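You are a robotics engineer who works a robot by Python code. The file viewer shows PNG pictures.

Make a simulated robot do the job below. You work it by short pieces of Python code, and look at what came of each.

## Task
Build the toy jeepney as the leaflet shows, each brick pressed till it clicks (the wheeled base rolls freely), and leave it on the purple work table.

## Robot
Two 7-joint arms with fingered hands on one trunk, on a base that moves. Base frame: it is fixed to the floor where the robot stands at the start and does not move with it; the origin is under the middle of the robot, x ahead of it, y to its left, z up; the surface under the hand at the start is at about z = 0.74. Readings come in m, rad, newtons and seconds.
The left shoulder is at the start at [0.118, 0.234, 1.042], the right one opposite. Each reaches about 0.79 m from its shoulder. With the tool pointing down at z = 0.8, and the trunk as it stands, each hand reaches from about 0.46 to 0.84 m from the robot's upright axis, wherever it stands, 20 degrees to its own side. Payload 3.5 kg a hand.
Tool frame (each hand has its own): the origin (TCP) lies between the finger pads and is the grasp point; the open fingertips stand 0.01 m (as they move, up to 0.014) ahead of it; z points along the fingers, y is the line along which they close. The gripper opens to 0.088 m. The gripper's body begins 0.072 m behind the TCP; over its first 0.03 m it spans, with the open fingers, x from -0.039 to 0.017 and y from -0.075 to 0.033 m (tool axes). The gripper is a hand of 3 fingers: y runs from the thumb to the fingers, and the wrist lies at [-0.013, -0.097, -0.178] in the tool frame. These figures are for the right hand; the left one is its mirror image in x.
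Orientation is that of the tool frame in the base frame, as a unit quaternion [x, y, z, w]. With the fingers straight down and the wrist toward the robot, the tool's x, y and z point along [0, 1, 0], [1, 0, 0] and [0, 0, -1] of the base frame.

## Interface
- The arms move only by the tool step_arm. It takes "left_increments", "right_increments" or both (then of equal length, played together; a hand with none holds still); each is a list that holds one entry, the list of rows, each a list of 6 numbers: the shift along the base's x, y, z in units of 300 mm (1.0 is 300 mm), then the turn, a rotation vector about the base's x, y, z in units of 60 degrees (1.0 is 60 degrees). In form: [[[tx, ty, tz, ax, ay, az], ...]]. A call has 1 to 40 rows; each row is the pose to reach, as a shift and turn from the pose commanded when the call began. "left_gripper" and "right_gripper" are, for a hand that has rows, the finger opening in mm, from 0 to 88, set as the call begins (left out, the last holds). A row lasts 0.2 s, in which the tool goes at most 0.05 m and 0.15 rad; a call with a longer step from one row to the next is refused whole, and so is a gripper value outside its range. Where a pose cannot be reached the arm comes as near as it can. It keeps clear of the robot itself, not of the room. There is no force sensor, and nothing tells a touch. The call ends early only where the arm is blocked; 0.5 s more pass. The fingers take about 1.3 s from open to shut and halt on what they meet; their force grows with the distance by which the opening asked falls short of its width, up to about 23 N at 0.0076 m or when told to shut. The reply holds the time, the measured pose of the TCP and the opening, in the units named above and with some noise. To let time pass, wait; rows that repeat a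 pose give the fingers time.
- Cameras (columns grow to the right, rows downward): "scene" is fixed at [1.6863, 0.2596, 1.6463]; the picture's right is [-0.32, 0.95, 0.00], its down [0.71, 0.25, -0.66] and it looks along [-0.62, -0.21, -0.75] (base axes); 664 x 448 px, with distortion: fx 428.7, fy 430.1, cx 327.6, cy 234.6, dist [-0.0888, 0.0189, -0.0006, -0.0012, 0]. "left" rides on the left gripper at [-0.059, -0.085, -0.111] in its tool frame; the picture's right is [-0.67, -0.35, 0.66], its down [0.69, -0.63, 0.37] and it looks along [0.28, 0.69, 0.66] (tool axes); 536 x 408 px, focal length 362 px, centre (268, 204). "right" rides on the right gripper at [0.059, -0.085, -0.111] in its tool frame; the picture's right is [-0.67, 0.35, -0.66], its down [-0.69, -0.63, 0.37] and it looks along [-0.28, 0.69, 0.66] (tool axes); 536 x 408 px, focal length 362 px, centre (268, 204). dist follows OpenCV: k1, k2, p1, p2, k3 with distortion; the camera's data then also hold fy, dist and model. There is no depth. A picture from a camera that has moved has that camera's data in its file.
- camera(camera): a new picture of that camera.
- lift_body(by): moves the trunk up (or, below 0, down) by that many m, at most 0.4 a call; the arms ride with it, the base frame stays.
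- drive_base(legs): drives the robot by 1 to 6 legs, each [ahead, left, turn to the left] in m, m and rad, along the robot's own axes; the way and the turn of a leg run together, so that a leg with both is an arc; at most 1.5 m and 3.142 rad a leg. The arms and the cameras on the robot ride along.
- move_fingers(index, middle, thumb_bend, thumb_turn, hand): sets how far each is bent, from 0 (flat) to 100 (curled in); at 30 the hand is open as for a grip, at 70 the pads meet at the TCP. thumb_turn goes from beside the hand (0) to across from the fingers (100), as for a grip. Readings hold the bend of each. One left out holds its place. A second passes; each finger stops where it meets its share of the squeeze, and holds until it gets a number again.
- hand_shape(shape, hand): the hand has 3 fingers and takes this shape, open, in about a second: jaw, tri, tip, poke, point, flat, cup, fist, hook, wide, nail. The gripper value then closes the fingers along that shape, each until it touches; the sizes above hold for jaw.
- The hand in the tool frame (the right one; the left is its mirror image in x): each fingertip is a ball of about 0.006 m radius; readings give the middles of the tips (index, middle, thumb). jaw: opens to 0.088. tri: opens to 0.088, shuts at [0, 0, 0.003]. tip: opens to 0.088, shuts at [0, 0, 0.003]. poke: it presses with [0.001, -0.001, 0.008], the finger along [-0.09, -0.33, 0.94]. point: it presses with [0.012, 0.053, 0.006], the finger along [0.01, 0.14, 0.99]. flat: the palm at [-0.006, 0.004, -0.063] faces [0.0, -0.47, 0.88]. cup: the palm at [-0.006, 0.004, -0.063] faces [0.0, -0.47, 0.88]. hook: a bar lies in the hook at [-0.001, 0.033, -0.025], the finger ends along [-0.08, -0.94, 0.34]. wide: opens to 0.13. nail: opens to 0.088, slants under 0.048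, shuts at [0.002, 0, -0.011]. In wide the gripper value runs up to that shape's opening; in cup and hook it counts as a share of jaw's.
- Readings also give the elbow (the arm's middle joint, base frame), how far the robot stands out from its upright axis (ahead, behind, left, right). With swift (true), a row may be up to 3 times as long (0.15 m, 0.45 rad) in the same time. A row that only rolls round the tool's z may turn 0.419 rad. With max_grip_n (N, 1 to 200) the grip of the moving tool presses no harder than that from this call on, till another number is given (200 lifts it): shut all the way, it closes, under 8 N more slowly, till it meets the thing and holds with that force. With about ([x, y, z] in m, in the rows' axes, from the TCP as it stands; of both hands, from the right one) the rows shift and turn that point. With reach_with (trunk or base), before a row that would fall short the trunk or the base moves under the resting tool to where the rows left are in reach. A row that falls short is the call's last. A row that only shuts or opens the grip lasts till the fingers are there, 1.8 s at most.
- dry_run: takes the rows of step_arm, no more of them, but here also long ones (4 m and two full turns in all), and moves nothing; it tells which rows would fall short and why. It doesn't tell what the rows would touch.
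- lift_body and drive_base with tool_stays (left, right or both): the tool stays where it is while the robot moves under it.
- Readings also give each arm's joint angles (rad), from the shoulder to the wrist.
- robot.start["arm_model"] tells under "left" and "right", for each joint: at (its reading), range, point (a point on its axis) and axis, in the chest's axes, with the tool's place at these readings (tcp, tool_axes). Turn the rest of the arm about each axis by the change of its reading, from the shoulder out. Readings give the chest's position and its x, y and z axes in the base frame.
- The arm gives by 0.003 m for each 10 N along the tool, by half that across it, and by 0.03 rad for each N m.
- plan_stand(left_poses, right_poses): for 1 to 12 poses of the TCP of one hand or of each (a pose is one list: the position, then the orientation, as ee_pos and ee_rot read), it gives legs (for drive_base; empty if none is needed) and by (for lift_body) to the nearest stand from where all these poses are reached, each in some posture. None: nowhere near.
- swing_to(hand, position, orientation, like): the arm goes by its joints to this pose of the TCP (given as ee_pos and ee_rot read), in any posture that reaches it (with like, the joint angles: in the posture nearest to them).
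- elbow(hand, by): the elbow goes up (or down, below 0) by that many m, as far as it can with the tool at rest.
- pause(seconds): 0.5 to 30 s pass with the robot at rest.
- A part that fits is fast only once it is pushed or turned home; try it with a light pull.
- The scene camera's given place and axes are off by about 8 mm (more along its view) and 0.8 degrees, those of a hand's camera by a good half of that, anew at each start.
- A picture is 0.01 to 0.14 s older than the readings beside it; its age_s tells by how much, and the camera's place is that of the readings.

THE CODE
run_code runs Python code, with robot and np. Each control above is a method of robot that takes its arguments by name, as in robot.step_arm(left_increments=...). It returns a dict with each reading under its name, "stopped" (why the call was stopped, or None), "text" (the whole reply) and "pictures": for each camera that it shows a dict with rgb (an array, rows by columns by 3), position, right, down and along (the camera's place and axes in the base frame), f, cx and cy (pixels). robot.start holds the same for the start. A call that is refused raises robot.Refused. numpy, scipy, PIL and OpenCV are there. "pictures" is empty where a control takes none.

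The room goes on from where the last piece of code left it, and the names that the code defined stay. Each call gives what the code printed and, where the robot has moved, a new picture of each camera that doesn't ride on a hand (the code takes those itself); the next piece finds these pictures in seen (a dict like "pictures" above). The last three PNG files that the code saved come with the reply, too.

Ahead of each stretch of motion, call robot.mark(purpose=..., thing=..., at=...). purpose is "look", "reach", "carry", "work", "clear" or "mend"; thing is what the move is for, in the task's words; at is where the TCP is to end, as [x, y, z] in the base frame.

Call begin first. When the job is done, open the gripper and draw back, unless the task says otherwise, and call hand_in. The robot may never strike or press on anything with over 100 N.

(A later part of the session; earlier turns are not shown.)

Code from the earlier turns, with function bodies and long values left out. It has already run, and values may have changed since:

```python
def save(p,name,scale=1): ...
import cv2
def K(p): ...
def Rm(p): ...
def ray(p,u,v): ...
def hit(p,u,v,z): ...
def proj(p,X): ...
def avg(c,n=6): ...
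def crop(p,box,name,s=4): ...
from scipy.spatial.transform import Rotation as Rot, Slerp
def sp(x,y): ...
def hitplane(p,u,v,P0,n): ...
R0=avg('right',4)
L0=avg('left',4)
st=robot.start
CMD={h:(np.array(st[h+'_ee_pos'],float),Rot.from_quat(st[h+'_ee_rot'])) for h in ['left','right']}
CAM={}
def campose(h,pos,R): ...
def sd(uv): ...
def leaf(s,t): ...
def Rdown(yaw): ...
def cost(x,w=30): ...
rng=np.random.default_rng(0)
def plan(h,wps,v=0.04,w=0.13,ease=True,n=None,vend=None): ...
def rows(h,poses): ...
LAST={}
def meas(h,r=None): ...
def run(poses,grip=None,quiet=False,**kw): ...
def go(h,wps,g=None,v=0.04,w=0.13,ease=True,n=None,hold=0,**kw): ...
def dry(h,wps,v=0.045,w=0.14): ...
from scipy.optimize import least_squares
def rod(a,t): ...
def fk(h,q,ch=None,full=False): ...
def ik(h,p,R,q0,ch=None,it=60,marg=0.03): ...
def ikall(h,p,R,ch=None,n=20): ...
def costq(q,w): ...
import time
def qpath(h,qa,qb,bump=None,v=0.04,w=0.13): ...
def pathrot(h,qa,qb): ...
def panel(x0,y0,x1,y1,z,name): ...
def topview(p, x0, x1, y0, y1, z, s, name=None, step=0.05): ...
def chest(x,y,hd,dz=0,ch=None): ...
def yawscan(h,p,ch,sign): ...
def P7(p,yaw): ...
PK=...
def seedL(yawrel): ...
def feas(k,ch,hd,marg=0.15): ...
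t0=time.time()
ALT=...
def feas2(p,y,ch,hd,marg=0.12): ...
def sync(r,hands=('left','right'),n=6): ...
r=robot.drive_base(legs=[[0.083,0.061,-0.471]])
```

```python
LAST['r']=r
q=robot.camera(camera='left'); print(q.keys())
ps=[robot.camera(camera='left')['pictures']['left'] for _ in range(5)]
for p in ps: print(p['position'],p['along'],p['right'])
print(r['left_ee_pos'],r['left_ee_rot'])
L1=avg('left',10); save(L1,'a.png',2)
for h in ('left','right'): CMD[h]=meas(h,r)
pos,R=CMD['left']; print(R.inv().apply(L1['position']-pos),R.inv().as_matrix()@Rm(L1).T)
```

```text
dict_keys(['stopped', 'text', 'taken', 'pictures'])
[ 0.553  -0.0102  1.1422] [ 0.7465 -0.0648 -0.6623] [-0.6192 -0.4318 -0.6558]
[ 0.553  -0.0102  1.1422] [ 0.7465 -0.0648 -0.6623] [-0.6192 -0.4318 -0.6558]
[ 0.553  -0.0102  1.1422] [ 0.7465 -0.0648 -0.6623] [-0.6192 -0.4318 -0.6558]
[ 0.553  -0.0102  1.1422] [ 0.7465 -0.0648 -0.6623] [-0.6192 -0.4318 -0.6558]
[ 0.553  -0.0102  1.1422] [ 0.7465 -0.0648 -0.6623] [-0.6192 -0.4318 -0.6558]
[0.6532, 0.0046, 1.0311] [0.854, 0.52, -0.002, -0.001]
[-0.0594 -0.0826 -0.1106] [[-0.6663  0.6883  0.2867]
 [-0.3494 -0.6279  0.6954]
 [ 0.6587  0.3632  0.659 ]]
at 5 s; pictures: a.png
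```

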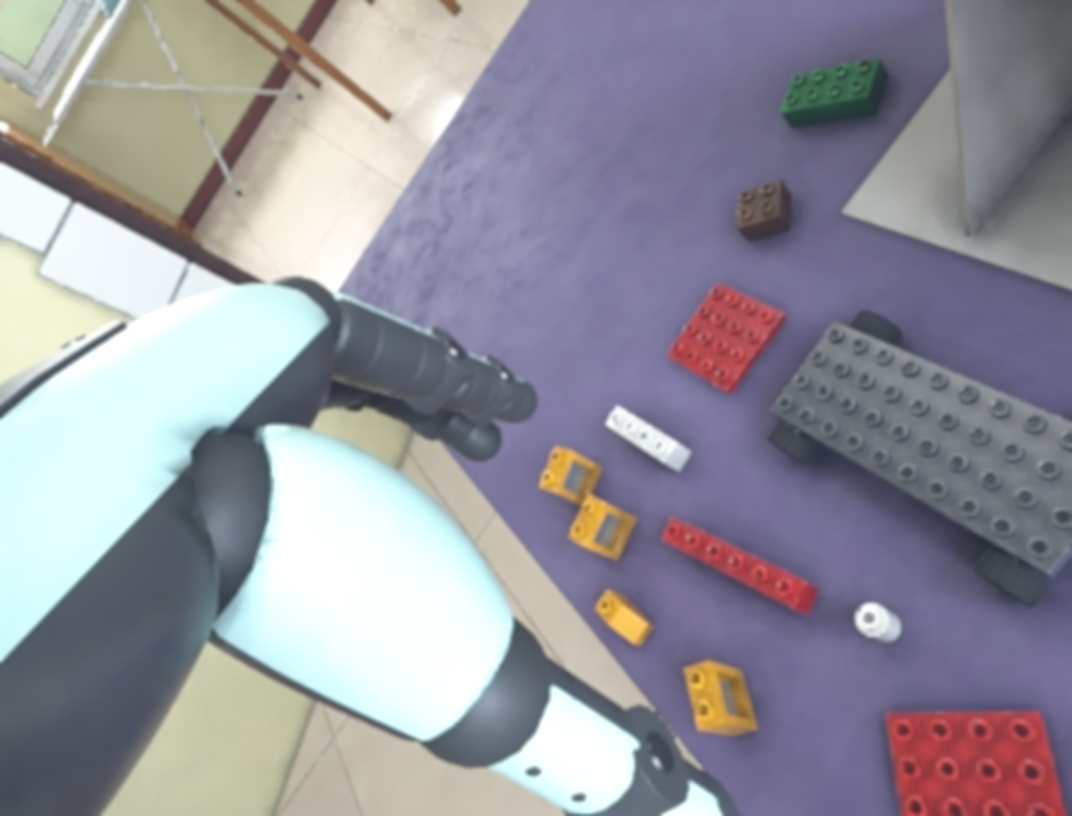

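```python
# nominal mount, orthonormalised mean of the readings so far
Mm=(CAM['left'][1]+R.inv().as_matrix()@Rm(L1).T+np.diag([-1,1,1])@CAM['right'][1]@np.diag([-1,1,1]))/3
U,_,Vt=np.linalg.svd(Mm); Mm=U@Vt; print(Mm)
NOM={'left':(np.array([-0.059,-0.085,-0.111]),Mm),'right':(np.array([0.059,-0.085,-0.111]),np.diag([-1,1,1])@Mm@np.diag([-1,1,1]))}
def tool_of(p,h='left'):
    M=Rm(p).T@NOM[h][1].T; U,_,Vt=np.linalg.svd(M); M=U@Vt
    return np.array(p['position'])-M@NOM[h][0],Rot.from_matrix(M)
def yaw_of(R): y=R.apply([0,1,0]); return np.degrees(np.arctan2(y[1],y[0]))
print(tool_of(L0)[0],tool_of(R0,'right')[0],tool_of(L1)[0],yaw_of(tool_of(L1)[1]))
CMD['left']=tool_of(L1)
print(hit(L1,872/2,619/2,0.762),hit(R0,84/2,181/2,0.762))
tgt=np.array([0.695,-0.006,0.815])
d=dry('left',[(tgt,Rdown(-104))])
if 'every row' in d['text']:
    robot.mark(purpose='reach',thing='white round brick',at=[0.695,-0.006,0.753])
    r=go('left',[(tgt,Rdown(-104))],g=44)
    print(r['left_joint angles'],r['left_elbow'],r['chest position'],r['left_fingertips'])
    L2=avg('left',10); save(L2,'a.png',2); print(tool_of(L2)[0],np.degrees((tool_of(L2)[1]*CMD['left'][1].inv()).as_rotvec()))
```

```text
[[-0.6681  0.6873  0.285 ]
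 [-0.35   -0.6283  0.6948]
 [ 0.6566  0.3645  0.6603]]
[0.5137 0.2265 1.0298] [ 0.5219 -0.2011  1.0304] [0.6553 0.0034 1.031 ] -27.32886039144572
[ 0.6905 -0.0113  0.762 ] [ 0.7045 -0.0034  0.762 ]
10 every row is in reach
left fingertips at the last pose, as now bent (base frame): [[0.676, -0.051, 0.815], [0.689, -0.055, 0.814], [0.705, 0.044, 0.815]]
left at [ 0.6934 -0.003   0.8156] err mm [-1.6  3.   0.6] deg [0.01 0.11 0.11] w 0.0439 rows 12 t 8.5
[0.934, 1.04, -0.391, 1.649, 2.136, -1.651, -0.267] [0.5599, 0.3144, 0.9239] [0.1447, 0.013, 1.0409] [[-0.0053, 0.0281, 0.0027], [0.0094, 0.0287, 0.0021], [-0.0003, -0.0279, 0.0023]]
[ 0.6946 -0.0044  0.8144] [-0.1105  0.1765  0.1713]
at 9 s; pictures: scene, a.png
```

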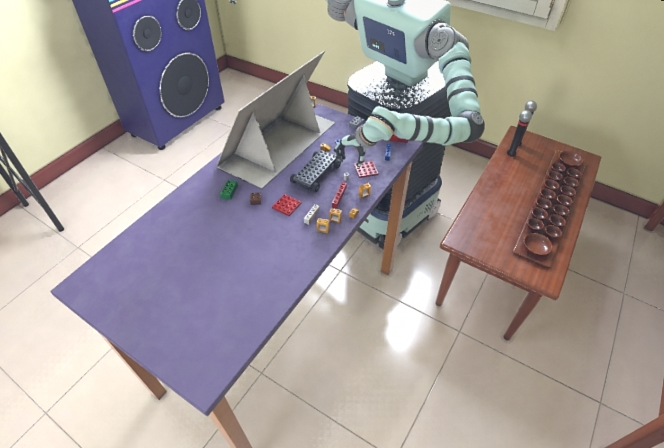

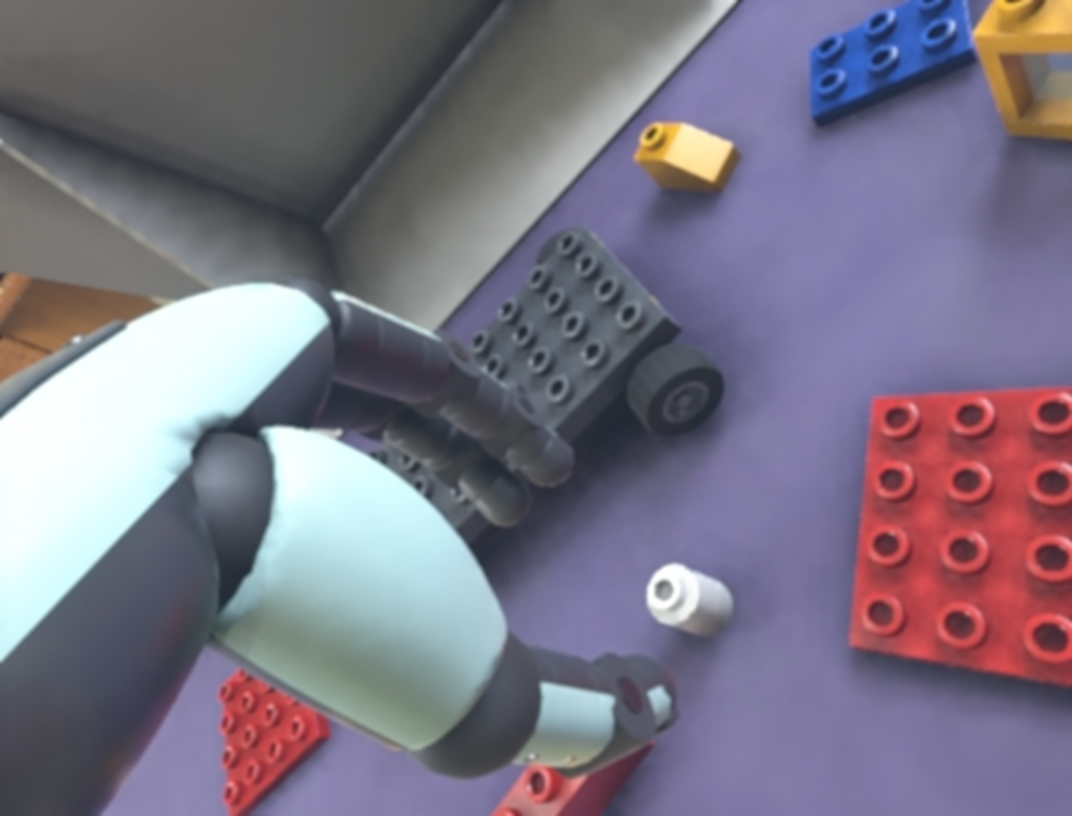

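```python
lib=r'''
import numpy as np, cv2
from scipy.spatial.transform import Rotation as Rot
from PIL import Image
G=dict(P=0.016,H=0.0192,hs=0.0036,rs=0.0048,ri=0.0029,gap=0.0001,bt=0.008,wr=0.0144,wz=-0.014,wx=0.0656,wy0=0.033,wy1=0.045,lip=0.0035,wf=0.004,wt=0.005,wb=0.005)
NS=20; _t=np.arange(NS)*2*np.pi/NS; CIR=np.c_[np.cos(_t),np.sin(_t),np.zeros(NS)]; CIR[:,:2]*=1.008
# a component is (centre, [ (verts, normal, label) ])
def box(x0,x1,y0,y1,z0,z1,l):
    F=[([(x0,y0,z1),(x1,y0,z1),(x1,y1,z1),(x0,y1,z1)],(0,0,1),l+'t'),([(x0,y0,z0),(x0,y1,z0),(x0,y1,z1),(x0,y0,z1)],(-1,0,0),l+'x-'),([(x1,y0,z0),(x1,y1,z0),(x1,y1,z1),(x1,y0,z1)],(1,0,0),l+'x+'),
       ([(x0,y0,z0),(x1,y0,z0),(x1,y0,z1),(x0,y0,z1)],(0,-1,0),l+'y-'),([(x0,y1,z0),(x1,y1,z0),(x1,y1,z1),(x0,y1,z1)],(0,1,0),l+'y+')]
    return [(np.array(v,float),np.array(n,float),k) for v,n,k in F]
def cyl(x,y,z0,z1,r,l,ri=None,top=None):
    a=CIR*r+[x,y,z0]; b=CIR*r+[x,y,z1]; F=[]
    for j in range(NS//2):
        i0,i1,i2=2*j,2*j+1,(2*j+2)%NS
        for u,w in ((i0,i1),(i1,i2)):
            F.append((np.array([a[u],a[w],b[w],b[u]]),CIR[u]+CIR[w],l+'s%d'%j))
    F.append((b,np.array([0,0,1.]),top or l+'t'))
    if ri: F.append((CIR*ri+[x,y,z1],np.array([0,0,1.]),l+'h'))
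    return F
def studs(xs,ys,z,l):
    return [(np.array([x,y,z]),cyl(x,y,z,z+G['hs'],G['rs'],l+'S',G['ri'])) for x in xs for y in ys]
def grid(n): return (np.arange(n)-(n-1)/2)*G['P']
KINDS=dict(b2x3=(3,2,1),b1x4=(4,1,1),b1x6=(6,1,1),p2x3=(3,2,1/3),tile=(2,1,1/3),p4x4=(4,4,1/3),b2x4=(4,2,1),b2x2=(2,2,1),round=(1,1,1),slope=(2,1,1),win2=(2,1,2),win4=(4,1,2),base=(10,4,0))
def geom(kind,l):
    """list of layers; each layer a list of components. origin: middle of the underside (base: of its top)"""
    nx,ny,h=KINDS[kind]; P=G['P']; X=nx*P/2-G['gap']; Y=ny*P/2-G['gap']; H=h*G['H']; o=np.zeros(3)
    if kind=='base':
        W=[]
        for sx in (-1,1):
            for sy in (-1,1):
                F=[]
                for v,n,k in cyl(0,0,G['wy0'],G['wy1'],G['wr'],l+'W'):
                    F.append((np.c_[v[:,0]+sx*G['wx'],sy*v[:,2],v[:,1]+G['wz']],np.array([n[0],sy*n[2],n[1]]),k if k[-1]=='t' else l+'W'))
                F.append((np.c_[CIR[:,0]*G['wr']+sx*G['wx'],np.full(NS,sy*G['wy0']),CIR[:,1]*G['wr']+G['wz']],np.array([0,-sy,0.]),l+'W'))
                F.append((np.c_[CIR[:,0]*G['wr']*.52+sx*G['wx'],np.full(NS,sy*G['wy1']),CIR[:,1]*G['wr']*.52+G['wz']],np.array([0,sy,0.]),l+'Whub'))
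                W.append((np.array([0,sy*G['wy1'],0]),F))
        return [W+[(o,box(-X,X,-Y,Y,-G['bt'],0,l))],studs(grid(nx),grid(ny),0,l)]
    if kind=='round': return [[(o,cyl(0,0,0,H,X,l))],studs([0],[0],H,l)]
    if kind=='slope':
        lip=G['lip']; pr=[(-X,0),(X,0),(X,lip),(0,H),(-X,H)]
        F=[(np.array([(x,s*Y,z) for x,z in pr]),np.array([0,s,0.]),l+'y%d'%s) for s in (-1,1)]
        for i in range(1,5):
            (x0,z0),(x1,z1)=pr[i],pr[(i+1)%5]
            F.append((np.array([(x0,-Y,z0),(x1,-Y,z1),(x1,Y,z1),(x0,Y,z0)]),np.array([z1-z0,0,x0-x1]),l+'f%d'%i))
        return [[(o,F)],studs([-P/2],[0],H,l)]
    if kind[:3]=='win':
        f=G['wf']; pane=[(np.array([(-X+f,0,G['wb']),(X-f,0,G['wb']),(X-f,0,H-G['wt']),(-X+f,0,H-G['wt'])]),np.array([0,s,0.]),l+'pane') for s in (-1,1)]
        return [[(o,box(-X,X,-Y,Y,0,G['wb'],l+'B'))],[(np.array([-X,0,0]),box(-X,-X+f,-Y,Y,G['wb'],H-G['wt'],l+'P')),(o,pane),(np.array([X,0,0]),box(X-f,X,-Y,Y,G['wb'],H-G['wt'],l+'P'))],[(o,box(-X,X,-Y,Y,H-G['wt'],H,l))],studs(grid(nx),[0],H,l)]
    return [[(o,box(-X,X,-Y,Y,0,H,l))]]+([] if kind=='tile' else [studs(grid(nx),grid(ny),H,l)])
_C={}
def flat(kind,l):
    key=(kind,l,tuple(G.values()))
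    if key not in _C:
        if len(_C)>300: _C.clear()
        V=[];Fs=[];C=[];n=0
        for li,layer in enumerate(geom(kind,l)):
            for c,F in layer:
                C.append((li,*c))
                for v,nn,k in F: Fs.append((n,n+len(v),len(C)-1,k,nn)); V.append(v); n+=len(v)
        V=np.vstack(V); _C[key]=(V,np.array([f[:3] for f in Fs]),[f[3] for f in Fs],np.array([f[4] for f in Fs]),np.array(C))
    return _C[key]
def aabb(kind):
    nx,ny,h=KINDS[kind]; return np.array([[-nx*G['P']/2,-ny*G['P']/2,0 if h else -0.02],[nx*G['P']/2,ny*G['P']/2,h*G['H']]])
def order(objs,cp):
    """far to near; objs: (name,kind,pos,Rmat)"""
    n=len(objs)
    if n==1: return [0]
    R0=objs[0][3]; B=[]
    for o in objs:
        a=aabb(o[1]); c=np.array([[a[i,0],a[j,1],a[k,2]] for i in (0,1) for j in (0,1) for k in (0,1)])@o[3].T+o[2]; c=c@R0; B.append((c.min(0),c.max(0)))
    c=cp@R0; bef={i:set() for i in range(n)}
    for i in range(n):
        for j in range(i+1,n):
            g=np.r_[B[j][0]-B[i][1],B[i][0]-B[j][1]]; ks=[k for k in range(6) if g[k]>-0.002] or [int(g.argmax())]
            votes=set((c[k]>B[i][1][k]) if k<3 else (c[k-3]<B[j][1][k-3]) for k in ks)
            if len(votes)==1:
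                if votes.pop(): bef[j].add(i)
                else: bef[i].add(j)
    out=[]
    while len(out)<n:
        k=min((i for i in range(n) if i not in out),key=lambda i:(len(bef[i]-set(out)),objs[i][2][2])); out.append(k)
    return out
def render(cam,objs,roi,LAB,S=4,od=None):
    cp,M,f,cx,cy=cam; x0,y0,x1,y1=roi; im=np.zeros(((y1-y0)*S,(x1-x0)*S),np.uint16)
    for i in (od or order(objs,cp)):
        name,kind,pos,R=objs[i]; V,FI,FL,FN,C=flat(kind,name+':'); cl=(cp-pos)@R
        c=(V-cl)@(M@R).T; z=np.maximum(c[:,2],0.01)
        uv=np.round(((np.c_[c[:,0]/z*f+cx-x0,c[:,1]/z*f+cy-y0]+0.5)*S-0.5)*16).astype(np.int32)
        vis=np.nonzero(np.einsum('ij,ij->i',FN,cl-V[FI[:,0]])>0)[0]
        key=C[:,0]*10-np.linalg.norm(C[:,1:3]-cl[:2],axis=1)
        for k in vis[np.argsort(key[FI[vis,2]],kind='stable')]:
            cv2.fillConvexPoly(im,uv[FI[k,0]:FI[k,1]],LAB.setdefault(FL[k],len(LAB)+1),8,4)
    return im
def proj3(cam,X):
    cp,M,f,cx,cy=cam; c=(np.atleast_2d(X)-cp)@M.T; z=np.maximum(c[:,2],0.01); return np.c_[c[:,0]/z*f+cx,c[:,1]/z*f+cy]
def roi_of(cam,objs,m=8,shape=(408,536)):
    uv=np.vstack([proj3(cam,flat(o[1],o[0]+':')[0]@o[3].T+o[2]) for o in objs])
    return (int(max(0,uv[:,0].min()-m)),int(max(0,uv[:,1].min()-m)),int(min(shape[1],uv[:,0].max()+m)),int(min(shape[0],uv[:,1].max()+m)))
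class View:
    """one picture; scene(x) gives (cam,objs)"""
    def __init__(s,rgb,scene,mask=None,sig=1.1,only=None,w=1.,S=4):
        s.rgb=rgb.astype(np.float32); s.scene=scene; s.mask=mask; s.sig=sig; s.only=only; s.w=w; s.LAB={}; s.S=S
    def blur(s,a): return cv2.GaussianBlur(a,(0,0),s.s1)
    def prep(s,x,extra=0.):
        cam,objs=s.scene(x); s.od=order(objs,cam[0]); on=[o for o in objs if s.only is None or o[0] in s.only]
        s.roi=x0,y0,x1,y1=roi_of(cam,on,int(8+2*extra),s.rgb.shape); s.s1=np.hypot(s.sig,extra); S=s.S
        lab=render(cam,objs,s.roi,s.LAB,S,s.od); h,w=y1-y0,x1-x0
        obs=s.rgb[y0:y1,x0:x1]; ok=np.ones((h,w),bool) if s.mask is None else s.mask[y0:y1,x0:x1]
        if extra>0:
            okf=ok.astype(np.float32); obs=cv2.GaussianBlur(obs*okf[...,None],(0,0),extra)/(cv2.GaussianBlur(okf,(0,0),extra)[...,None]+1e-6)
        s.obs=obs; n=len(s.LAB)+1
        pix=(np.arange(h*S)[:,None]//S)*w+np.arange(w*S)[None,:]//S
        ids=np.nonzero(np.bincount(lab.ravel(),minlength=n))[0]; remap=np.zeros(n,int); remap[ids]=np.arange(len(ids))
        A=np.bincount((remap[lab]*(h*w)+pix).ravel(),minlength=len(ids)*h*w).reshape(len(ids),h,w).astype(np.float32)/S/S
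        names={v:k for k,v in s.LAB.items()}
        fg=sum((A[i] for i,k in enumerate(ids) if k and (s.only is None or names[k].split(':')[0] in s.only)),np.zeros((h,w),np.float32))
        k=int(3+1.5*extra); sel=(cv2.dilate((fg>0).astype(np.uint8),cv2.getStructuringElement(cv2.MORPH_ELLIPSE,(2*k+1,2*k+1)))>0)&ok
        A=np.array([s.blur(a) for a in A]); s.sel=sel
        if sel.sum()<20: s.col=None; return
        D=A[:,sel].T; y=obs[sel]; wt=np.ones(len(y))
        for _ in range(3):
            mu=np.average(y,0,wt); c=np.linalg.solve((D*wt[:,None]).T@D+0.03*np.eye(len(ids)),(D*wt[:,None]).T@y+0.03*mu); r=y-D@c
            e=np.linalg.norm(r,axis=1); wt=1/(1+(e/(2.5*np.median(e)+2))**2)
        s.col=np.zeros((n+60,3),np.float32)+mu; s.col[ids]=c
        # slow shading is left to a smooth field
        Rr=np.zeros((h,w,3),np.float32); Rr[sel]=r*wt[:,None]; Wm=np.zeros((h,w),np.float32); Wm[sel]=wt; sg=6+2*extra
        s.field=cv2.GaussianBlur(Rr,(0,0),sg)/(cv2.GaussianBlur(Wm,(0,0),sg)[...,None]+0.05)
        e=np.linalg.norm(r-s.field[sel],axis=1); s.sc=2.5*np.median(e)+3; s.wt=np.sqrt(1/(1+(e/s.sc)**2))*s.w/s.sc; s.rms=float(np.sqrt(np.mean(e**2)))
    def synth(s,x):
        cam,objs=s.scene(x); lab=render(cam,objs,s.roi,s.LAB,s.S,s.od); x0,y0,x1,y1=s.roi
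        return s.blur(cv2.resize(s.col[lab],(x1-x0,y1-y0),interpolation=cv2.INTER_AREA))+s.field
    def res(s,x):
        if s.col is None: return np.zeros(0)
        return ((s.synth(x)-s.obs)[s.sel]*s.wt[:,None]).ravel()
    def show(s,x,z=5,gain=1.0):
        cam,objs=s.scene(x); x0,y0,x1,y1=roi=roi_of(cam,[o for o in objs if s.only is None or o[0] in s.only],12,s.rgb.shape); LAB={}
        lab=render(cam,objs,roi,LAB,z); names=['']+list(LAB); grp={}
        import re
        g=np.array([grp.setdefault(re.sub(r's\d+$','s',k),len(grp)) for k in names])[lab]
        im=cv2.resize(np.clip(s.rgb[y0:y1,x0:x1]*gain,0,255).astype(np.uint8),None,fx=z,fy=z,interpolation=cv2.INTER_CUBIC); raw=im.copy()
        e=np.zeros(g.shape,bool); e[1:]|=g[1:]!=g[:-1]; e[:,1:]|=g[:,1:]!=g[:,:-1]
        if s.mask is not None:
            m=cv2.resize(s.mask[y0:y1,x0:x1].astype(np.uint8),None,fx=z,fy=z,interpolation=cv2.INTER_NEAREST)>0; im[e&~m]=(255,0,255); e&=m
        im[e]=(0,255,0); return raw,im
def solve(views,x,step,prior=None,sched=(2,2,1,1,0,0,0,0),verbose=False,deps=None):
    """Gauss-Newton; step: finite steps (0 = fixed); prior: (x0,sigma)"""
    x=np.array(x,float); step=np.array(step,float); fr=np.nonzero(step)[0]
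    for extra in sched:
        Hh=np.zeros((len(fr),len(fr))); g=np.zeros(len(fr))
        for vi,v in enumerate(views):
            v.prep(x,extra); r=v.res(x)
            if not len(r): continue
            J=np.zeros((len(r),len(fr)),np.float32)
            for a,i in enumerate(fr):
                if deps is not None and i not in deps[vi]: continue
                d=np.zeros(len(x)); d[i]=step[i]*(1+extra/2); J[:,a]=(v.res(x+d)-v.res(x-d))/(2+extra)
            Hh+=J.T@J/10; g+=J.T@r/10
        if prior is not None:
            k=(step/np.array(prior[1],float))[fr]; Hh+=np.diag(k*k); g+=k*((x-prior[0])/prior[1])[fr]
        d=-np.linalg.solve(Hh+1e-3*np.eye(len(fr)),g)*1.3; d*=min(1,(4+3*extra)/max(np.abs(d).max(),1e-9)); x[fr]+=d*step[fr]
        if verbose: print(extra,[round(getattr(v,'rms',0),1) for v in views],np.abs(d).max().round(2))
    sd=np.zeros(len(x)); sd[fr]=np.sqrt(np.diag(np.linalg.inv(Hh+1e-3*np.eye(len(fr)))))*step[fr]
    for v in views: v.prep(x,0)
    return x,sd
def tile(ims,name,W=1500):
    rows=[];cur=[]
    for im in ims:
        if cur and sum(i.shape[1]+4 for i in cur)+im.shape[1]>W: rows.append(cur);cur=[]
        cur.append(im)
    rows.append(cur); out=np.zeros((sum(max(i.shape[0] for i in r)+4 for r in rows),max(sum(i.shape[1]+4 for i in r) for r in rows),3),np.uint8); y=0
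    for r in rows:
        x=0
        for i in r: out[y:y+i.shape[0],x:x+i.shape[1]]=i; x+=i.shape[1]+4
        y+=max(i.shape[0] for i in r)+4
    Image.fromarray(out).save(name)
'''
open('bl.py','w').write(lib)
import sys; sys.path.insert(0,'.')
import importlib, bl; importlib.reload(bl)
def zoom(p,box,z=5,gain=1.0):
    x0,y0,x1,y1=box; return cv2.resize(np.clip(p['rgb'][y0:y1,x0:x1].astype(float)*gain,0,255).astype(np.uint8),None,fx=z,fy=z,interpolation=cv2.INTER_CUBIC)
bl.tile([zoom(L2,(225,105,375,230),6,1.5),zoom(L2,(310,270,380,330),8),zoom(L2,(305,50,380,105),8),zoom(L2,(415,185,500,270),6)],'a.png')
```

```text
at 9 s; pictures: a.png
```

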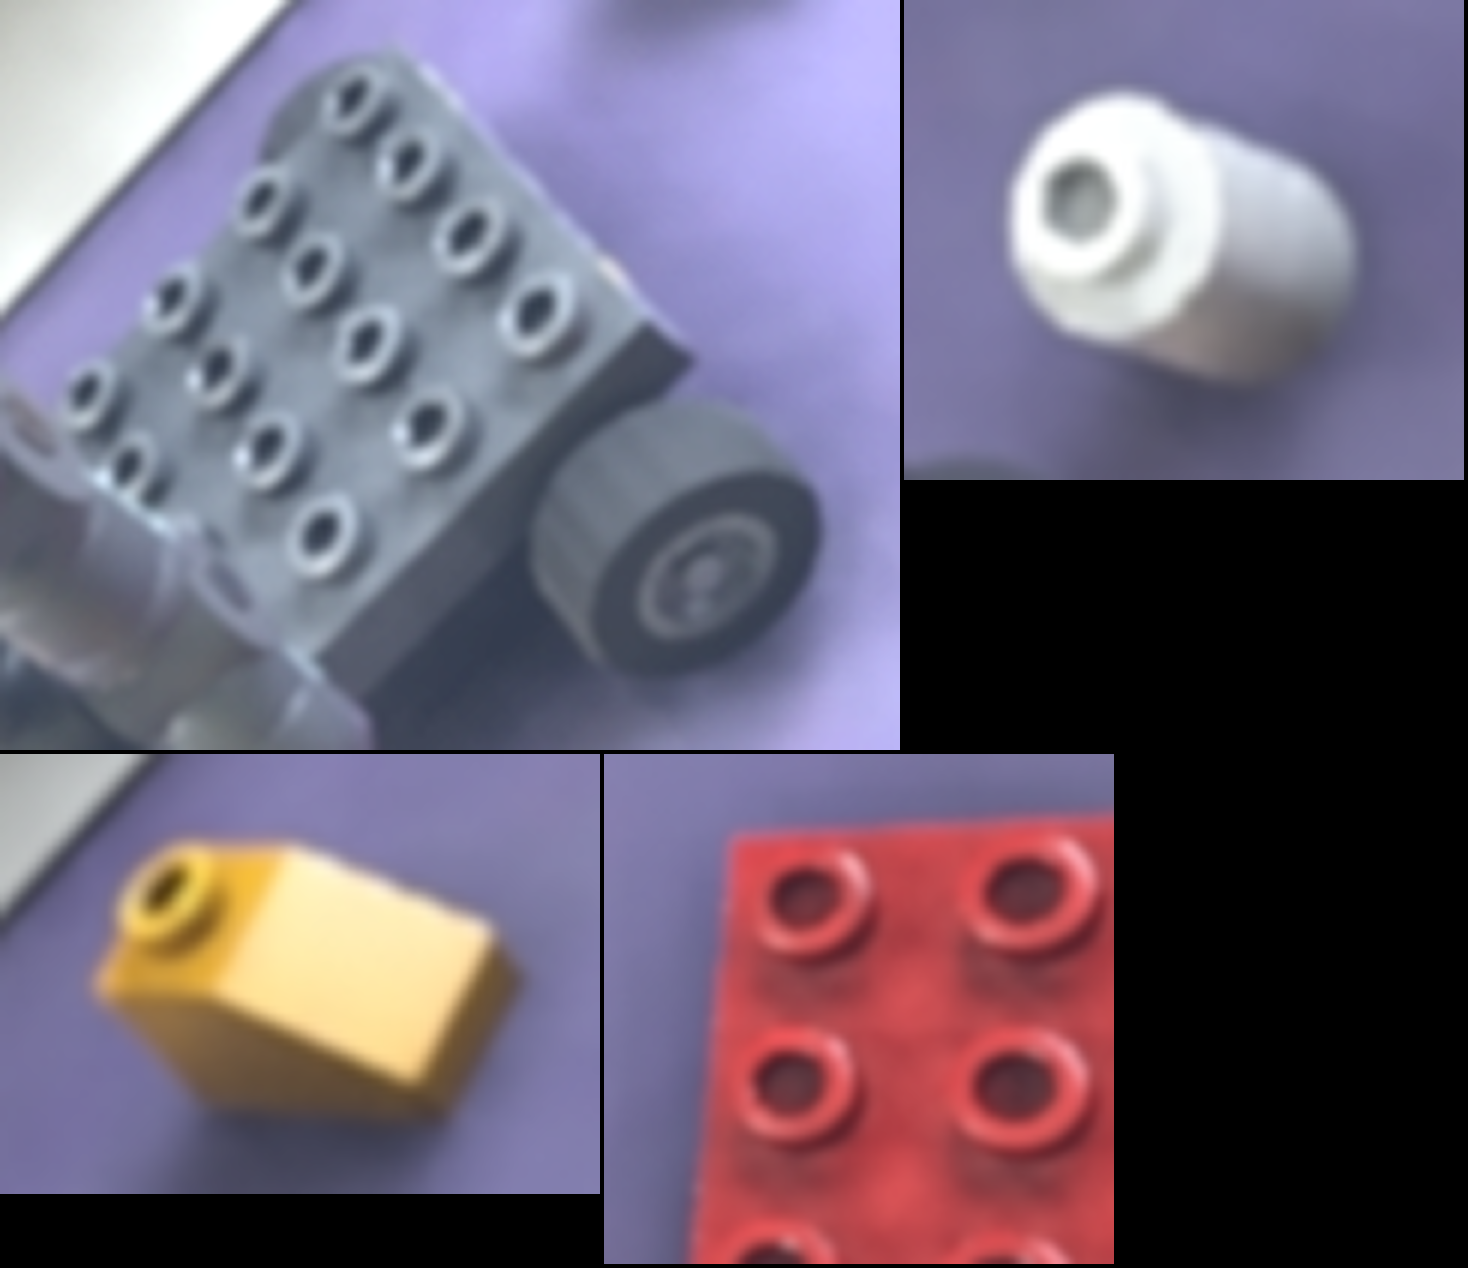

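```python
CAL={'left':np.zeros(6),'right':np.zeros(6)}   # shift in tool axes (m), turn in tool axes (rad)
def camof(p,h='left',cal=None,dp=None):
    cal=CAL[h] if cal is None else cal
    pos,R=tool_of(p,h); Rt=R.as_matrix()
    if dp is not None: pos=pos+dp[:3]; Rt=cv2.Rodrigues(np.array(dp[3:6],float))[0]@Rt
    return (pos+Rt@(NOM[h][0]+cal[:3]),(Rt@cv2.Rodrigues(np.array(cal[3:6],float))[0]@NOM[h][1]).T,361.7,CX,CY)
CX,CY=267.5,203.5
def Rz(t): c,s=np.cos(t),np.sin(t); return np.array([[c,-s,0],[s,c,0],[0,0,1.]])
def chit(cam,u,v,z):
    d=cam[1].T@np.array([(u-cam[3])/cam[2],(v-cam[4])/cam[2],1]); return cam[0]+d*(z-cam[0][2])/d[2]
OBS={ 'L2':dict(car=[(567,244),(586,264),(606,288),(630,315),(537,277),(554,299),(572,324),(593,352),(506,309),(521,333),(539,359),(558,388),(479,341)],
  pla=[(898,417),(971,415),(1053,413),(893,481),(967,482),(1052,485),(887,545),(963,550),(1051,557),(881,613),(960,623),(1050,636)],round1=[(664,590)],slope1=[(652,133)],plb=[(297,728),(274,749),(252,771),(232,793),(271,713),(249,735)]),
 'L1':dict(car=[(835,334),(819,357),(802,381),(859,345),(885,357),(912,369),(939,382),(969,395),(1000,408),(1034,423),(786,405),(807,416),(830,429),(855,442),(881,457),(908,472),(938,489),(969,507),(1002,526),(1039,546)],
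  pla=[(903,730),(939,730),(979,730),(1021,730),(909,768),(948,770),(989,771),(1032,772)],round1=[(869,619)],reda=[(673,531),(691,539),(712,550),(735,561),(760,572),(786,585)]),
 'L0':dict(reda=[(901,64),(918,71),(936,79),(954,87),(975,95),(996,104)],pla=[(1055,223),(1045,249),(1036,276),(1026,304),(1062,306)]),
 'R0':dict(car=[(103,304),(133,294),(160,283),(186,274),(210,264),(233,255),(254,246),(275,238),(294,231),(312,223),(165,382),(192,370),(217,358),(241,347),(263,335),(284,324),(304,314),(323,305),(341,296),(358,287)],
  reda=[(141,139),(161,130),(180,121),(198,112),(215,104),(231,97)],round1=[(86,178)],slope1=[(103,479)])}
PIC=dict(L0=L0,L1=L1,L2=L2,R0=R0)
ZZ=dict(car=0.773,pla=0.75,plb=0.75,round1=0.763,slope1=0.763,reda=0.763)
for k,o in OBS.items():
    cam=camof(PIC[k],'left' if k[0]=='L' else 'right')
    for n,pts in o.items():
        print(k,n,np.array([chit(cam,u/2-.25,v/2-.25,ZZ[n])[:2] for u,v in pts[:1]+pts[-1:]]).round(4).tolist())
print([chit(camof(L2),u/2-.25,v/2-.25,0.75)[:2] for u,v in OBS['L2']['pla']])
print([chit(camof(L1),u/2-.25,v/2-.25,0.75)[:2] for u,v in OBS['L1']['pla']])
print([chit(camof(L0),u/2-.25,v/2-.25,0.75)[:2] for u,v in OBS['L0']['pla']])
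```

```text
L2 car [[0.6327, -0.1148], [0.6786, -0.1261]]
L2 pla [[0.6289, 0.0062], [0.6528, 0.0573]]
L2 round1 [[0.698, -0.009], [0.698, -0.009]]
L2 slope1 [[0.5821, -0.1237], [0.5821, -0.1237]]
L2 plb [[0.8482, -0.1132], [0.8757, -0.1367]]
L1 car [[0.7649, -0.1481], [0.6366, -0.0702]]
L1 pla [[0.6626, 0.0294], [0.6132, 0.0177]]
L1 round1 [[0.6911, -0.0105], [0.6911, -0.0105]]
L1 reda [[0.8153, -0.0072], [0.7361, -0.0077]]
L0 reda [[0.805, -0.0072], [0.7289, -0.0076]]
L0 pla [[0.6556, 0.028], [0.6184, 0.0601]]
R0 car [[0.649, -0.0632], [0.7825, -0.145]]
R0 reda [[0.7533, 0.0018], [0.8338, -0.0004]]
R0 round1 [[0.7061, -0.0032], [0.7061, -0.0032]]
R0 slope1 [[0.5841, -0.1254], [0.5841, -0.1254]]
[array([0.6289, 0.0062]), array([0.6208, 0.0197]), array([0.6129, 0.0329]), array([0.6428, 0.0148]), array([0.6345, 0.0279]), array([0.6266, 0.0413]), array([0.656 , 0.0227]), array([0.6477, 0.0358]), array([0.6395, 0.0492]), array([0.6693, 0.0307]), array([0.6609, 0.044 ]), array([0.6528, 0.0573])]
[array([0.6626, 0.0294]), array([0.6494, 0.0213]), array([0.6356, 0.0127]), array([0.622 , 0.0042]), array([0.6544, 0.0431]), array([0.6404, 0.0348]), array([0.6267, 0.0262]), array([0.6132, 0.0177])]
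[array([0.6556, 0.028 ]), array([0.6481, 0.0413]), array([0.6398, 0.0546]), array([0.6315, 0.0684]), array([0.6184, 0.0601])]
at 9 s; pictures: none, as the robot has not moved
```

```python
def g10(c,r): return ((c-4.5),(r-1.5))
IDX={'L2':dict(car=[g10(9,3),g10(9,2),g10(9,1),g10(9,0),g10(8,3),g10(8,2),g10(8,1),g10(8,0),g10(7,3),g10(7,2),g10(7,1),g10(7,0),g10(6,3)],
  pla=[(i-1.5,j-1.5) for i in range(4) for j in range(3)],round1=[(0,0)],slope1=[(0,0)]),
 'L1':dict(car=[g10(0,3),g10(0,2),g10(0,1)]+[g10(c,3) for c in range(1,8)]+[g10(c,0) for c in range(10)],pla=[(1.5-i,j-1.5) for j in range(2) for i in range(4)],round1=[(0,0)],reda=[(2.5-i,0) for i in range(6)]),
 'L0':dict(reda=[(2.5-i,0) for i in range(6)],pla=[(1.5,j-1.5) for j in range(4)]+[(0.5,1.5)]),
 'R0':dict(car=[g10(9-c,0) for c in range(10)]+[g10(9-c,3) for c in range(10)],reda=[(i-2.5,0) for i in range(6)],round1=[(0,0)],slope1=[(0,0)])}
names=['car','pla','reda','round1','slope1']
x0=np.r_[np.zeros(12),0.016, 0.71,-0.107,0.773,np.radians(166), 0.638,0.038,0.75,np.radians(31), 0.785,-0.004,0.763,0, 0.698,-0.009,0.763,0, 0.582,-0.124,0.763,0, np.zeros(24)]
def resb(x,ret=False):
    out=[];rr={}
    for vi,k in enumerate(IDX):
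        h='left' if k[0]=='L' else 'right'; cam=camof(PIC[k],h,x[:6] if h=='left' else x[6:12],x[33+6*vi:39+6*vi])
        for n,ix in IDX[k].items():
            o=x[13+4*names.index(n):][:4]; X=np.c_[np.array(ix,float)*x[12],np.zeros(len(ix))]@Rz(o[3]).T+o[:3]
            e=bl.proj3(cam,X)-(np.array(OBS[k][n])/2-.25); out.append(e.ravel()/0.4); rr[k+n]=np.sqrt((e**2).mean()).round(2)
    out+= [x[:12]/np.tile([.004]*3+[.008]*3,2),x[33:]/np.tile([sp_]*3+[sr_]*3,4),[(x[23]-x[27])/3e-4,(x[23]-x[31])/3e-4,x[28],x[32]]]
    return rr if ret else np.concatenate(out)
for sp_,sr_ in ((1e-4,2e-4),(1e-3,2e-3)):
    s=least_squares(resb,x0,x_scale=1e-3); x=s.x; sd_=np.sqrt(np.diag(np.linalg.inv(s.jac.T@s.jac)))
    print('cost',s.cost,'calL',x[:6]*1e3,'+-',sd_[:6]*1e3,'calR',x[6:12]*1e3,'pitch',x[12]*1e3,sd_[12]*1e3); print(x[13:33].reshape(-1,4),sd_[13:17]); print(resb(x,True)); print(x[33:].reshape(-1,6)*1e3)
```

```text
cost 85.13922878416068 calL [  4.247    6.3384  -5.3275  -5.1864 -20.2285  -2.0571] +- [0.7848 0.7754 2.9408 2.382  2.0224 1.5303] calR [ -6.8019   1.8436   5.4823   3.9955 -11.2165  -2.3071] pitch 15.903060927008976 0.024287818978552228
[[ 0.707  -0.1156  0.778   2.9205]
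 [ 0.6356  0.0304  0.7528  0.5531]
 [ 0.783  -0.0138  0.7661 -0.0043]
 [ 0.6978 -0.0173  0.7659  0.    ]
 [ 0.5802 -0.1363  0.7662 -0.    ]] [0.0004 0.0004 0.0029 0.002 ]
{'L2car': np.float64(0.31), 'L2pla': np.float64(0.39), 'L2round1': np.float64(0.16), 'L2slope1': np.float64(0.37), 'L1car': np.float64(0.36), 'L1pla': np.float64(0.35), 'L1round1': np.float64(0.24), 'L1reda': np.float64(0.47), 'L0reda': np.float64(0.27), 'L0pla': np.float64(0.25), 'R0car': np.float64(0.31), 'R0reda': np.float64(0.35), 'R0round1': np.float64(0.46), 'R0slope1': np.float64(0.46)}
[[-0.0063 -0.0103 -0.0272  0.0287 -0.0197 -0.0198]
 [-0.0106  0.0299  0.0104  0.0118  0.0061  0.0169]
 [ 0.0158 -0.0154  0.0202 -0.0343 -0.0439  0.0042]
 [ 0.0011 -0.0042 -0.0034 -0.0059  0.0018  0.0026]]
cost 82.25257913305693 calL [  3.5847   5.3478  -5.3453  -6.0456 -16.4258  -0.689 ] +- [1.3116 1.3177 3.0239 2.9837 3.0148 4.4653] calR [-5.4217  1.0993  5.3421  3.0455 -9.7925  0.0133] pitch 15.903861000757031 0.08423930250099694
[[ 0.7066 -0.1148  0.7782  2.9184]
 [ 0.6355  0.0312  0.753   0.5505]
 [ 0.7829 -0.0132  0.7663 -0.0058]
 [ 0.6976 -0.0165  0.7663  0.    ]
 [ 0.5798 -0.1351  0.7664  0.    ]] [0.0014 0.0013 0.0034 0.0046]
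{'L2car': np.float64(0.3), 'L2pla': np.float64(0.39), 'L2round1': np.float64(0.12), 'L2slope1': np.float64(0.39), 'L1car': np.float64(0.36), 'L1pla': np.float64(0.36), 'L1round1': np.float64(0.26), 'L1reda': np.float64(0.47), 'L0reda': np.float64(0.25), 'L0pla': np.float64(0.23), 'R0car': np.float64(0.31), 'R0reda': np.float64(0.36), 'R0round1': np.float64(0.46), 'R0slope1': np.float64(0.46)}
[[-0.2966 -0.1782  0.0069  1.905  -0.4674 -0.5617]
 [-0.025   0.3083 -0.0587 -1.1966 -0.0247  0.0418]
 [ 0.2535  0.2082  0.3864 -0.1465 -1.5069  0.5663]
 [ 0.0682 -0.3383 -0.3346 -0.5402  0.1077  0.0986]]
at 9 s; pictures: none, as the robot has not moved
```

```python
def toolcam(h='left',cal=None):
    cal=CAL[h] if cal is None else cal
    return (NOM[h][0]+cal[:3],(cv2.Rodrigues(np.array(cal[3:6],float))[0]@NOM[h][1]).T,361.7,CX,CY)
def sphere_outline(cam,c,r,n=60):
    d=np.array(c)-cam[0]; D=np.linalg.norm(d); d/=D; a=np.cross(d,[1,0,0]); a/=np.linalg.norm(a); b=np.cross(d,a); t=np.linspace(0,2*np.pi,n)
    return bl.proj3(cam,c-d*r*r/D+np.sqrt(1-r*r/D/D)*r*(np.outer(np.cos(t),a)+np.outer(np.sin(t),b)))
def tipov(p,tips,box,z,cals,gain=1.4,h='left'):
    im=zoom(p,box,z,gain)
    for cal,col in zip(cals,[(0,255,0),(255,0,0),(255,255,0)]):
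        for t in tips:
            uv=(sphere_outline(toolcam(h,cal),np.array(t),0.006)-box[:2]+0.5)*z-0.5
            cv2.polylines(im,[(uv*16).astype(np.int32)],False,col,1,cv2.LINE_AA,4)
    return im
s=least_squares(resb,x0,x_scale=1e-3); x=s.x; CAL['left']=x[:6].copy(); CAL['right']=x[6:12].copy()
tips1=st['left_fingertips']; tips2=LAST['r']['left_fingertips']
bl.tile([tipov(L0,tips1,(205,165,285,245),8,[CAL['left'],np.zeros(6)],1.2),tipov(L2,tips2,(220,200,300,280),8,[CAL['left'],np.zeros(6)],1.8),tipov(L2,tips2,(280,310,360,390),8,[CAL['left'],np.zeros(6)],1.5),tipov(R0,st['right_fingertips'],(255,140,335,220),8,[CAL['right'],np.zeros(6)],1.8,'right')],'a.png')
```

```text
at 9 s; pictures: a.png
```

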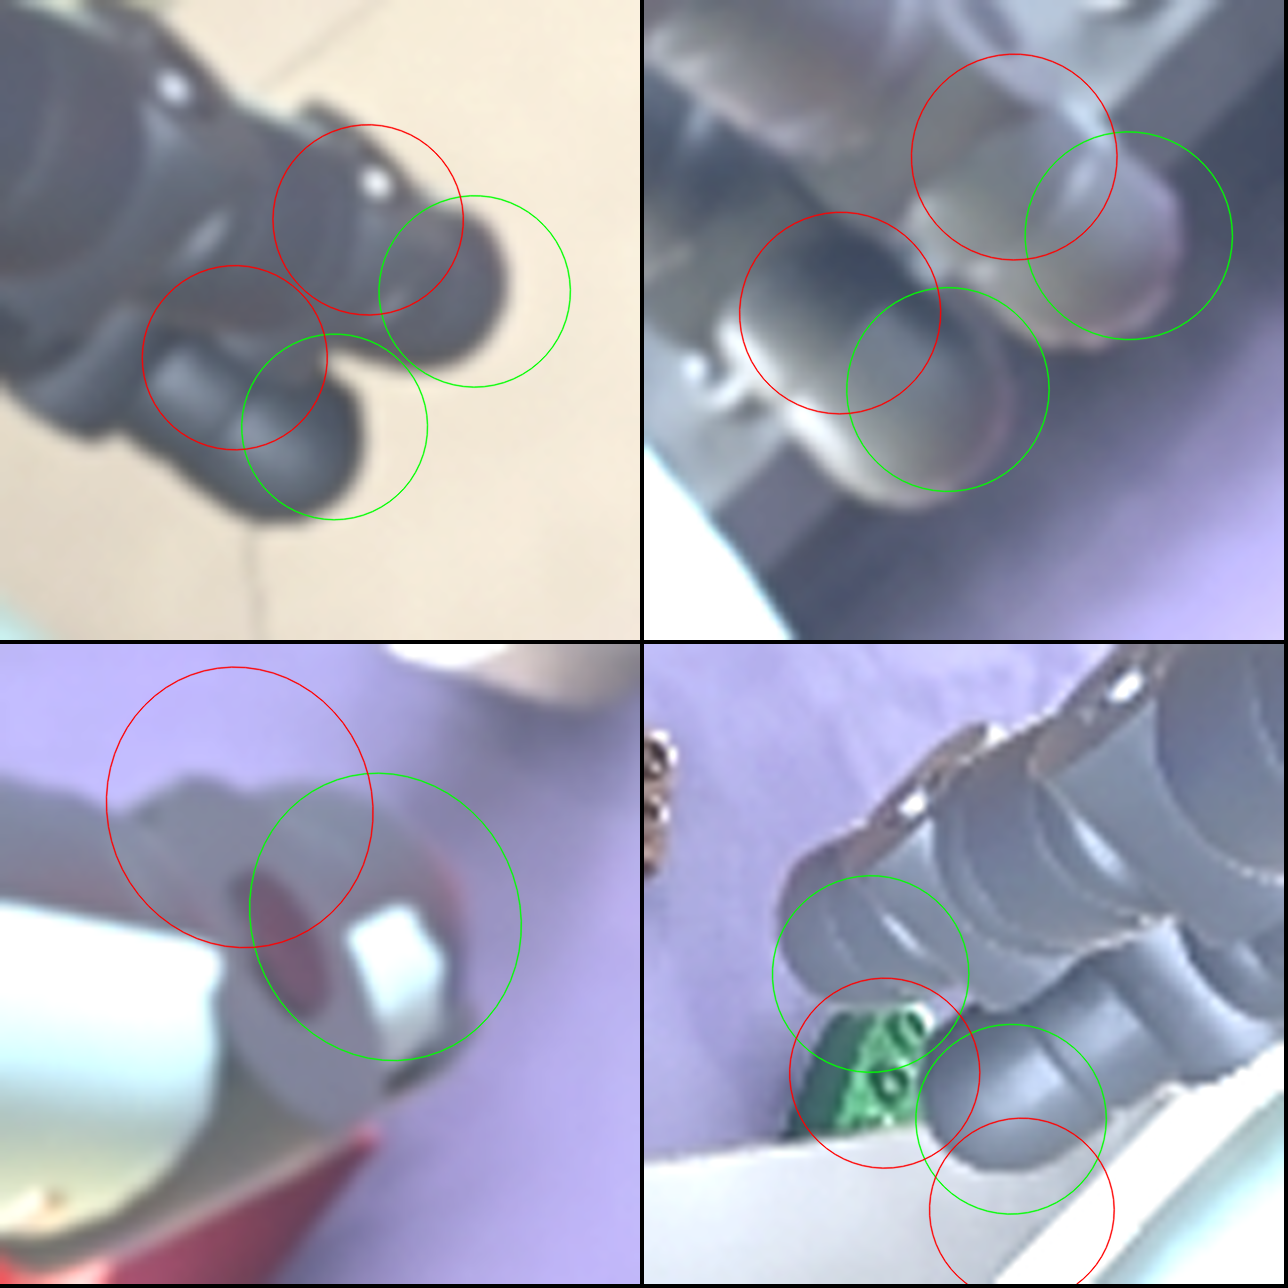

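```python
def zp(box,z,x,y): return np.array([(x+0.5)/z-0.5+box[0],(y+0.5)/z-0.5+box[1]])
TIPOBS=[('left',tips1[0],zp((205,165),8,421,285)),('left',tips1[1],zp((205,165),8,277,438)),('left',tips2[0],zp((220,200),8,1085-644,250)),('left',tips2[1],zp((220,200),8,915-644,410)),
 ('right',st['right_fingertips'][0],zp((255,140),8,866-644,925-644)),('right',st['right_fingertips'][1],zp((255,140),8,1008-644,1083-644))]
def restip(x): return np.concatenate([(bl.proj3(toolcam(h,x[:6] if h=='left' else x[6:12]),t)[0]-uv) for h,t,uv in TIPOBS])
sp_,sr_=3e-4,7e-4
s=least_squares(lambda x:np.r_[resb(x),restip(x)/1.0],x0,x_scale=1e-3); x=s.x; sd_=np.sqrt(np.diag(np.linalg.inv(s.jac.T@s.jac)))
print('cost',s.cost,'calL',x[:6]*1e3,'+-',sd_[:6]*1e3,'calR',x[6:12]*1e3,'pitch',x[12]*1e3,sd_[12]*1e3); print(x[13:33].reshape(-1,4),sd_[13:17]); print(x[33:].reshape(-1,6)*1e3); print(restip(x))
CAL['left']=x[:6].copy(); CAL['right']=x[6:12].copy(); XB=x.copy()
```

```text
cost 95.94018375802871 calL [  2.7002   7.6141  -2.338   -0.7898 -18.3058  -1.6329] +- [0.7049 0.6448 0.5161 1.8279 2.1552 2.346 ] calR [-8.5964  2.3213  7.157   9.4192 -7.8459 -2.0776] pitch 15.877268998144363 0.032235128995165764
[[ 0.7058 -0.116   0.7744  2.9196]
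 [ 0.6346  0.03    0.7497  0.5518]
 [ 0.7818 -0.0142  0.7624 -0.0049]
 [ 0.6967 -0.0178  0.7625  0.    ]
 [ 0.5792 -0.1366  0.7624  0.    ]] [0.0004 0.0005 0.0007 0.0027]
[[ 0.2613 -0.2789 -0.0086  0.0846 -0.1088  0.1653]
 [-0.2616  0.1539  0.0289  0.0094  0.2961 -0.1144]
 [ 0.0222  0.0476  0.117  -0.1177 -0.4134  0.08  ]
 [-0.0219  0.0773 -0.1373 -0.0372  0.0888  0.0621]]
[ 1.403   1.218   1.6982 -0.7443  0.1516 -0.6977 -1.5334 -1.1879  0.3652  0.6331  0.5047 -0.4879]
at 9 s; pictures: none, as the robot has not moved
```

```python
def handmask(tips,h='left',extra=None):
    m=np.ones((408,536),np.uint8); tc=toolcam(h)
    def hull(pts,balls):
        P_=np.vstack([np.array(pts,float)/2]+[sphere_outline(tc,np.array(c),r) for c,r in balls]); cv2.fillConvexPoly(m,cv2.convexHull(P_.round().astype(np.int32)),0)
    if h=='left':
        cv2.fillPoly(m,[(np.array([(0,380),(120,315),(230,278),(300,272),(345,295),(340,425),(400,455),(470,530),(518,620),(540,700),(440,765),(215,650),(110,816),(0,816)])/2).astype(np.int32)],0)
        hull([(330,288),(455,325),(330,430)],[(tips[0],0.0068),(tips[1],0.0068)])
        hull([(505,620),(425,765),(480,790)],[(tips[2],0.0075)])
    else:
        cv2.fillPoly(m,[(np.array([(1072,255),(920,200),(800,192),(750,220),(750,340),(640,400),(565,520),(525,590),(600,700),(670,665),(875,545),(1040,816),(1072,816)])/2).astype(np.int32)],0)
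        hull([(770,210),(640,258),(770,345)],[(tips[0],0.0068),(tips[1],0.0068)])
        hull([(570,520),(670,665),(600,720)],[(tips[2],0.0085)])
    if extra is not None:
        for e in extra: cv2.fillPoly(m,[np.array(e,np.int32)],0)
    return m>0
L0['tips']=L1['tips']=tips1; L2['tips']=tips2; R0['tips']=st['right_fingertips']
GG=bl.G; GG.update(P=0.0159,H=0.0191,hs=0.0038,lip=0.0064)
gk=['P','H','hs','rs','ri','bt','wr','wz','wx','wy0','wy1','lip']
ob=[('car','base'),('pla','p4x4'),('reda','b1x6'),('round1','round'),('slope1','slope')]
# x: calL(6) calR(6) zt zcar geom(12) objs(5x3) dp(4x6)
x=np.r_[CAL['left'],CAL['right'],0.7395,0.7706,[GG[k] for k in gk],XB[[13,14,16]],XB[[17,18,20]],XB[[21,22,24]],XB[[25,26,28]],0.5792-0.0014,-0.1366+0.008,np.radians(100),np.zeros(24)]
def mk(k,n):
    h='left' if k[0]=='L' else 'right'; vi=list(PIC).index(k); i=[o[0] for o in ob].index(n)
    def scene(x):
        for j,g in enumerate(gk): GG[g]=x[14+j]
        o=x[26+3*i:29+3*i]
        return camof(PIC[k],h,x[:6] if h=='left' else x[6:12],x[41+6*vi:47+6*vi]),[(n,ob[i][1],np.array([o[0],o[1],x[13] if n=='car' else x[12]]),Rz(o[2]))]
    m=handmask(PIC[k]['tips'],h)
    if k=='L2': m[320:,250:345]=False
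    deps=set(list(range(0,6) if h=='left' else range(6,12))+[13 if n=='car' else 12]+list(range(14,19))+(list(range(19,25)) if n=='car' else [25] if n=='slope1' else [])+list(range(26+3*i,29+3*i))+list(range(41+6*vi,47+6*vi)))
    return bl.View(PIC[k]['rgb'],scene,m,sig=1.1 if h=='left' else 0.6),deps
VV=[mk(k,n) for k,n in [('L2','car'),('L2','pla'),('L2','round1'),('L2','slope1'),('L1','car'),('L1','pla'),('L1','round1'),('L1','reda'),('L0','reda'),('L0','pla'),('R0','car'),('R0','reda'),('R0','round1'),('R0','slope1')]]
step=np.r_[[3e-4]*3,[1.2e-3]*3,[3e-4]*3,[1.2e-3]*3,3e-4,3e-4,6e-5,[3e-4]*11,np.tile([3e-4,3e-4,0.01],5),np.zeros(24)]
step[37]=0
st1=step.copy(); st1[:12]=0; st1[14]=0
t0=time.time()
x,sd_=bl.solve([v for v,_ in VV],x,st1,None,(1.5,1,0,0,0),True,[d for _,d in VV]); print(time.time()-t0)
print(x[12:14],dict(zip(gk,(x[14:26]*1e3).round(2)))); print(x[26:41].reshape(-1,3))
bl.tile([VV[i][0].show(x,z,1.3)[1] for i,z in ((0,3),(1,4),(2,6),(3,6),(4,4),(7,4),(10,4))],'a.png')
```

```text
1.5 [22.6, 19.4, 19.4, 23.5, 12.0, 8.0, 13.5, 11.0, 15.7, 9.4, 11.1, 7.7, 11.3, 13.2] 8.5
1 [20.7, 19.9, 20.3, 23.0, 12.6, 9.5, 16.0, 11.1, 16.2, 10.7, 10.9, 8.9, 13.6, 14.5] 7.0
0 [18.6, 19.9, 21.4, 21.8, 14.7, 12.2, 21.9, 12.0, 16.7, 13.0, 18.1, 15.2, 25.2, 23.0] 2.51
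0 [18.6, 19.8, 20.9, 21.8, 14.5, 12.3, 22.4, 12.0, 16.5, 12.8, 17.8, 14.9, 24.7, 23.1] 1.44
0 [18.6, 19.7, 20.8, 21.5, 14.6, 12.5, 22.8, 12.0, 16.5, 12.8, 17.8, 14.9, 24.1, 23.2] 0.43
22.388607501983643
[0.7401 0.7707] {'P': np.float64(15.9), 'H': np.float64(17.96), 'hs': np.float64(4.39), 'rs': np.float64(4.76), 'ri': np.float64(2.75), 'bt': np.float64(9.71), 'wr': np.float64(14.95), 'wz': np.float64(-19.09), 'wx': np.float64(62.88), 'wy0': np.float64(32.18), 'wy1': np.float64(45.55), 'lip': np.float64(6.13)}
[[ 0.7059 -0.1156  2.9204]
 [ 0.6344  0.0303  0.5531]
 [ 0.7821 -0.0137 -0.0079]
 [ 0.6966 -0.0179  0.    ]
 [ 0.5775 -0.1284  1.766 ]]
at 9 s; pictures: none, as the robot has not moved
```

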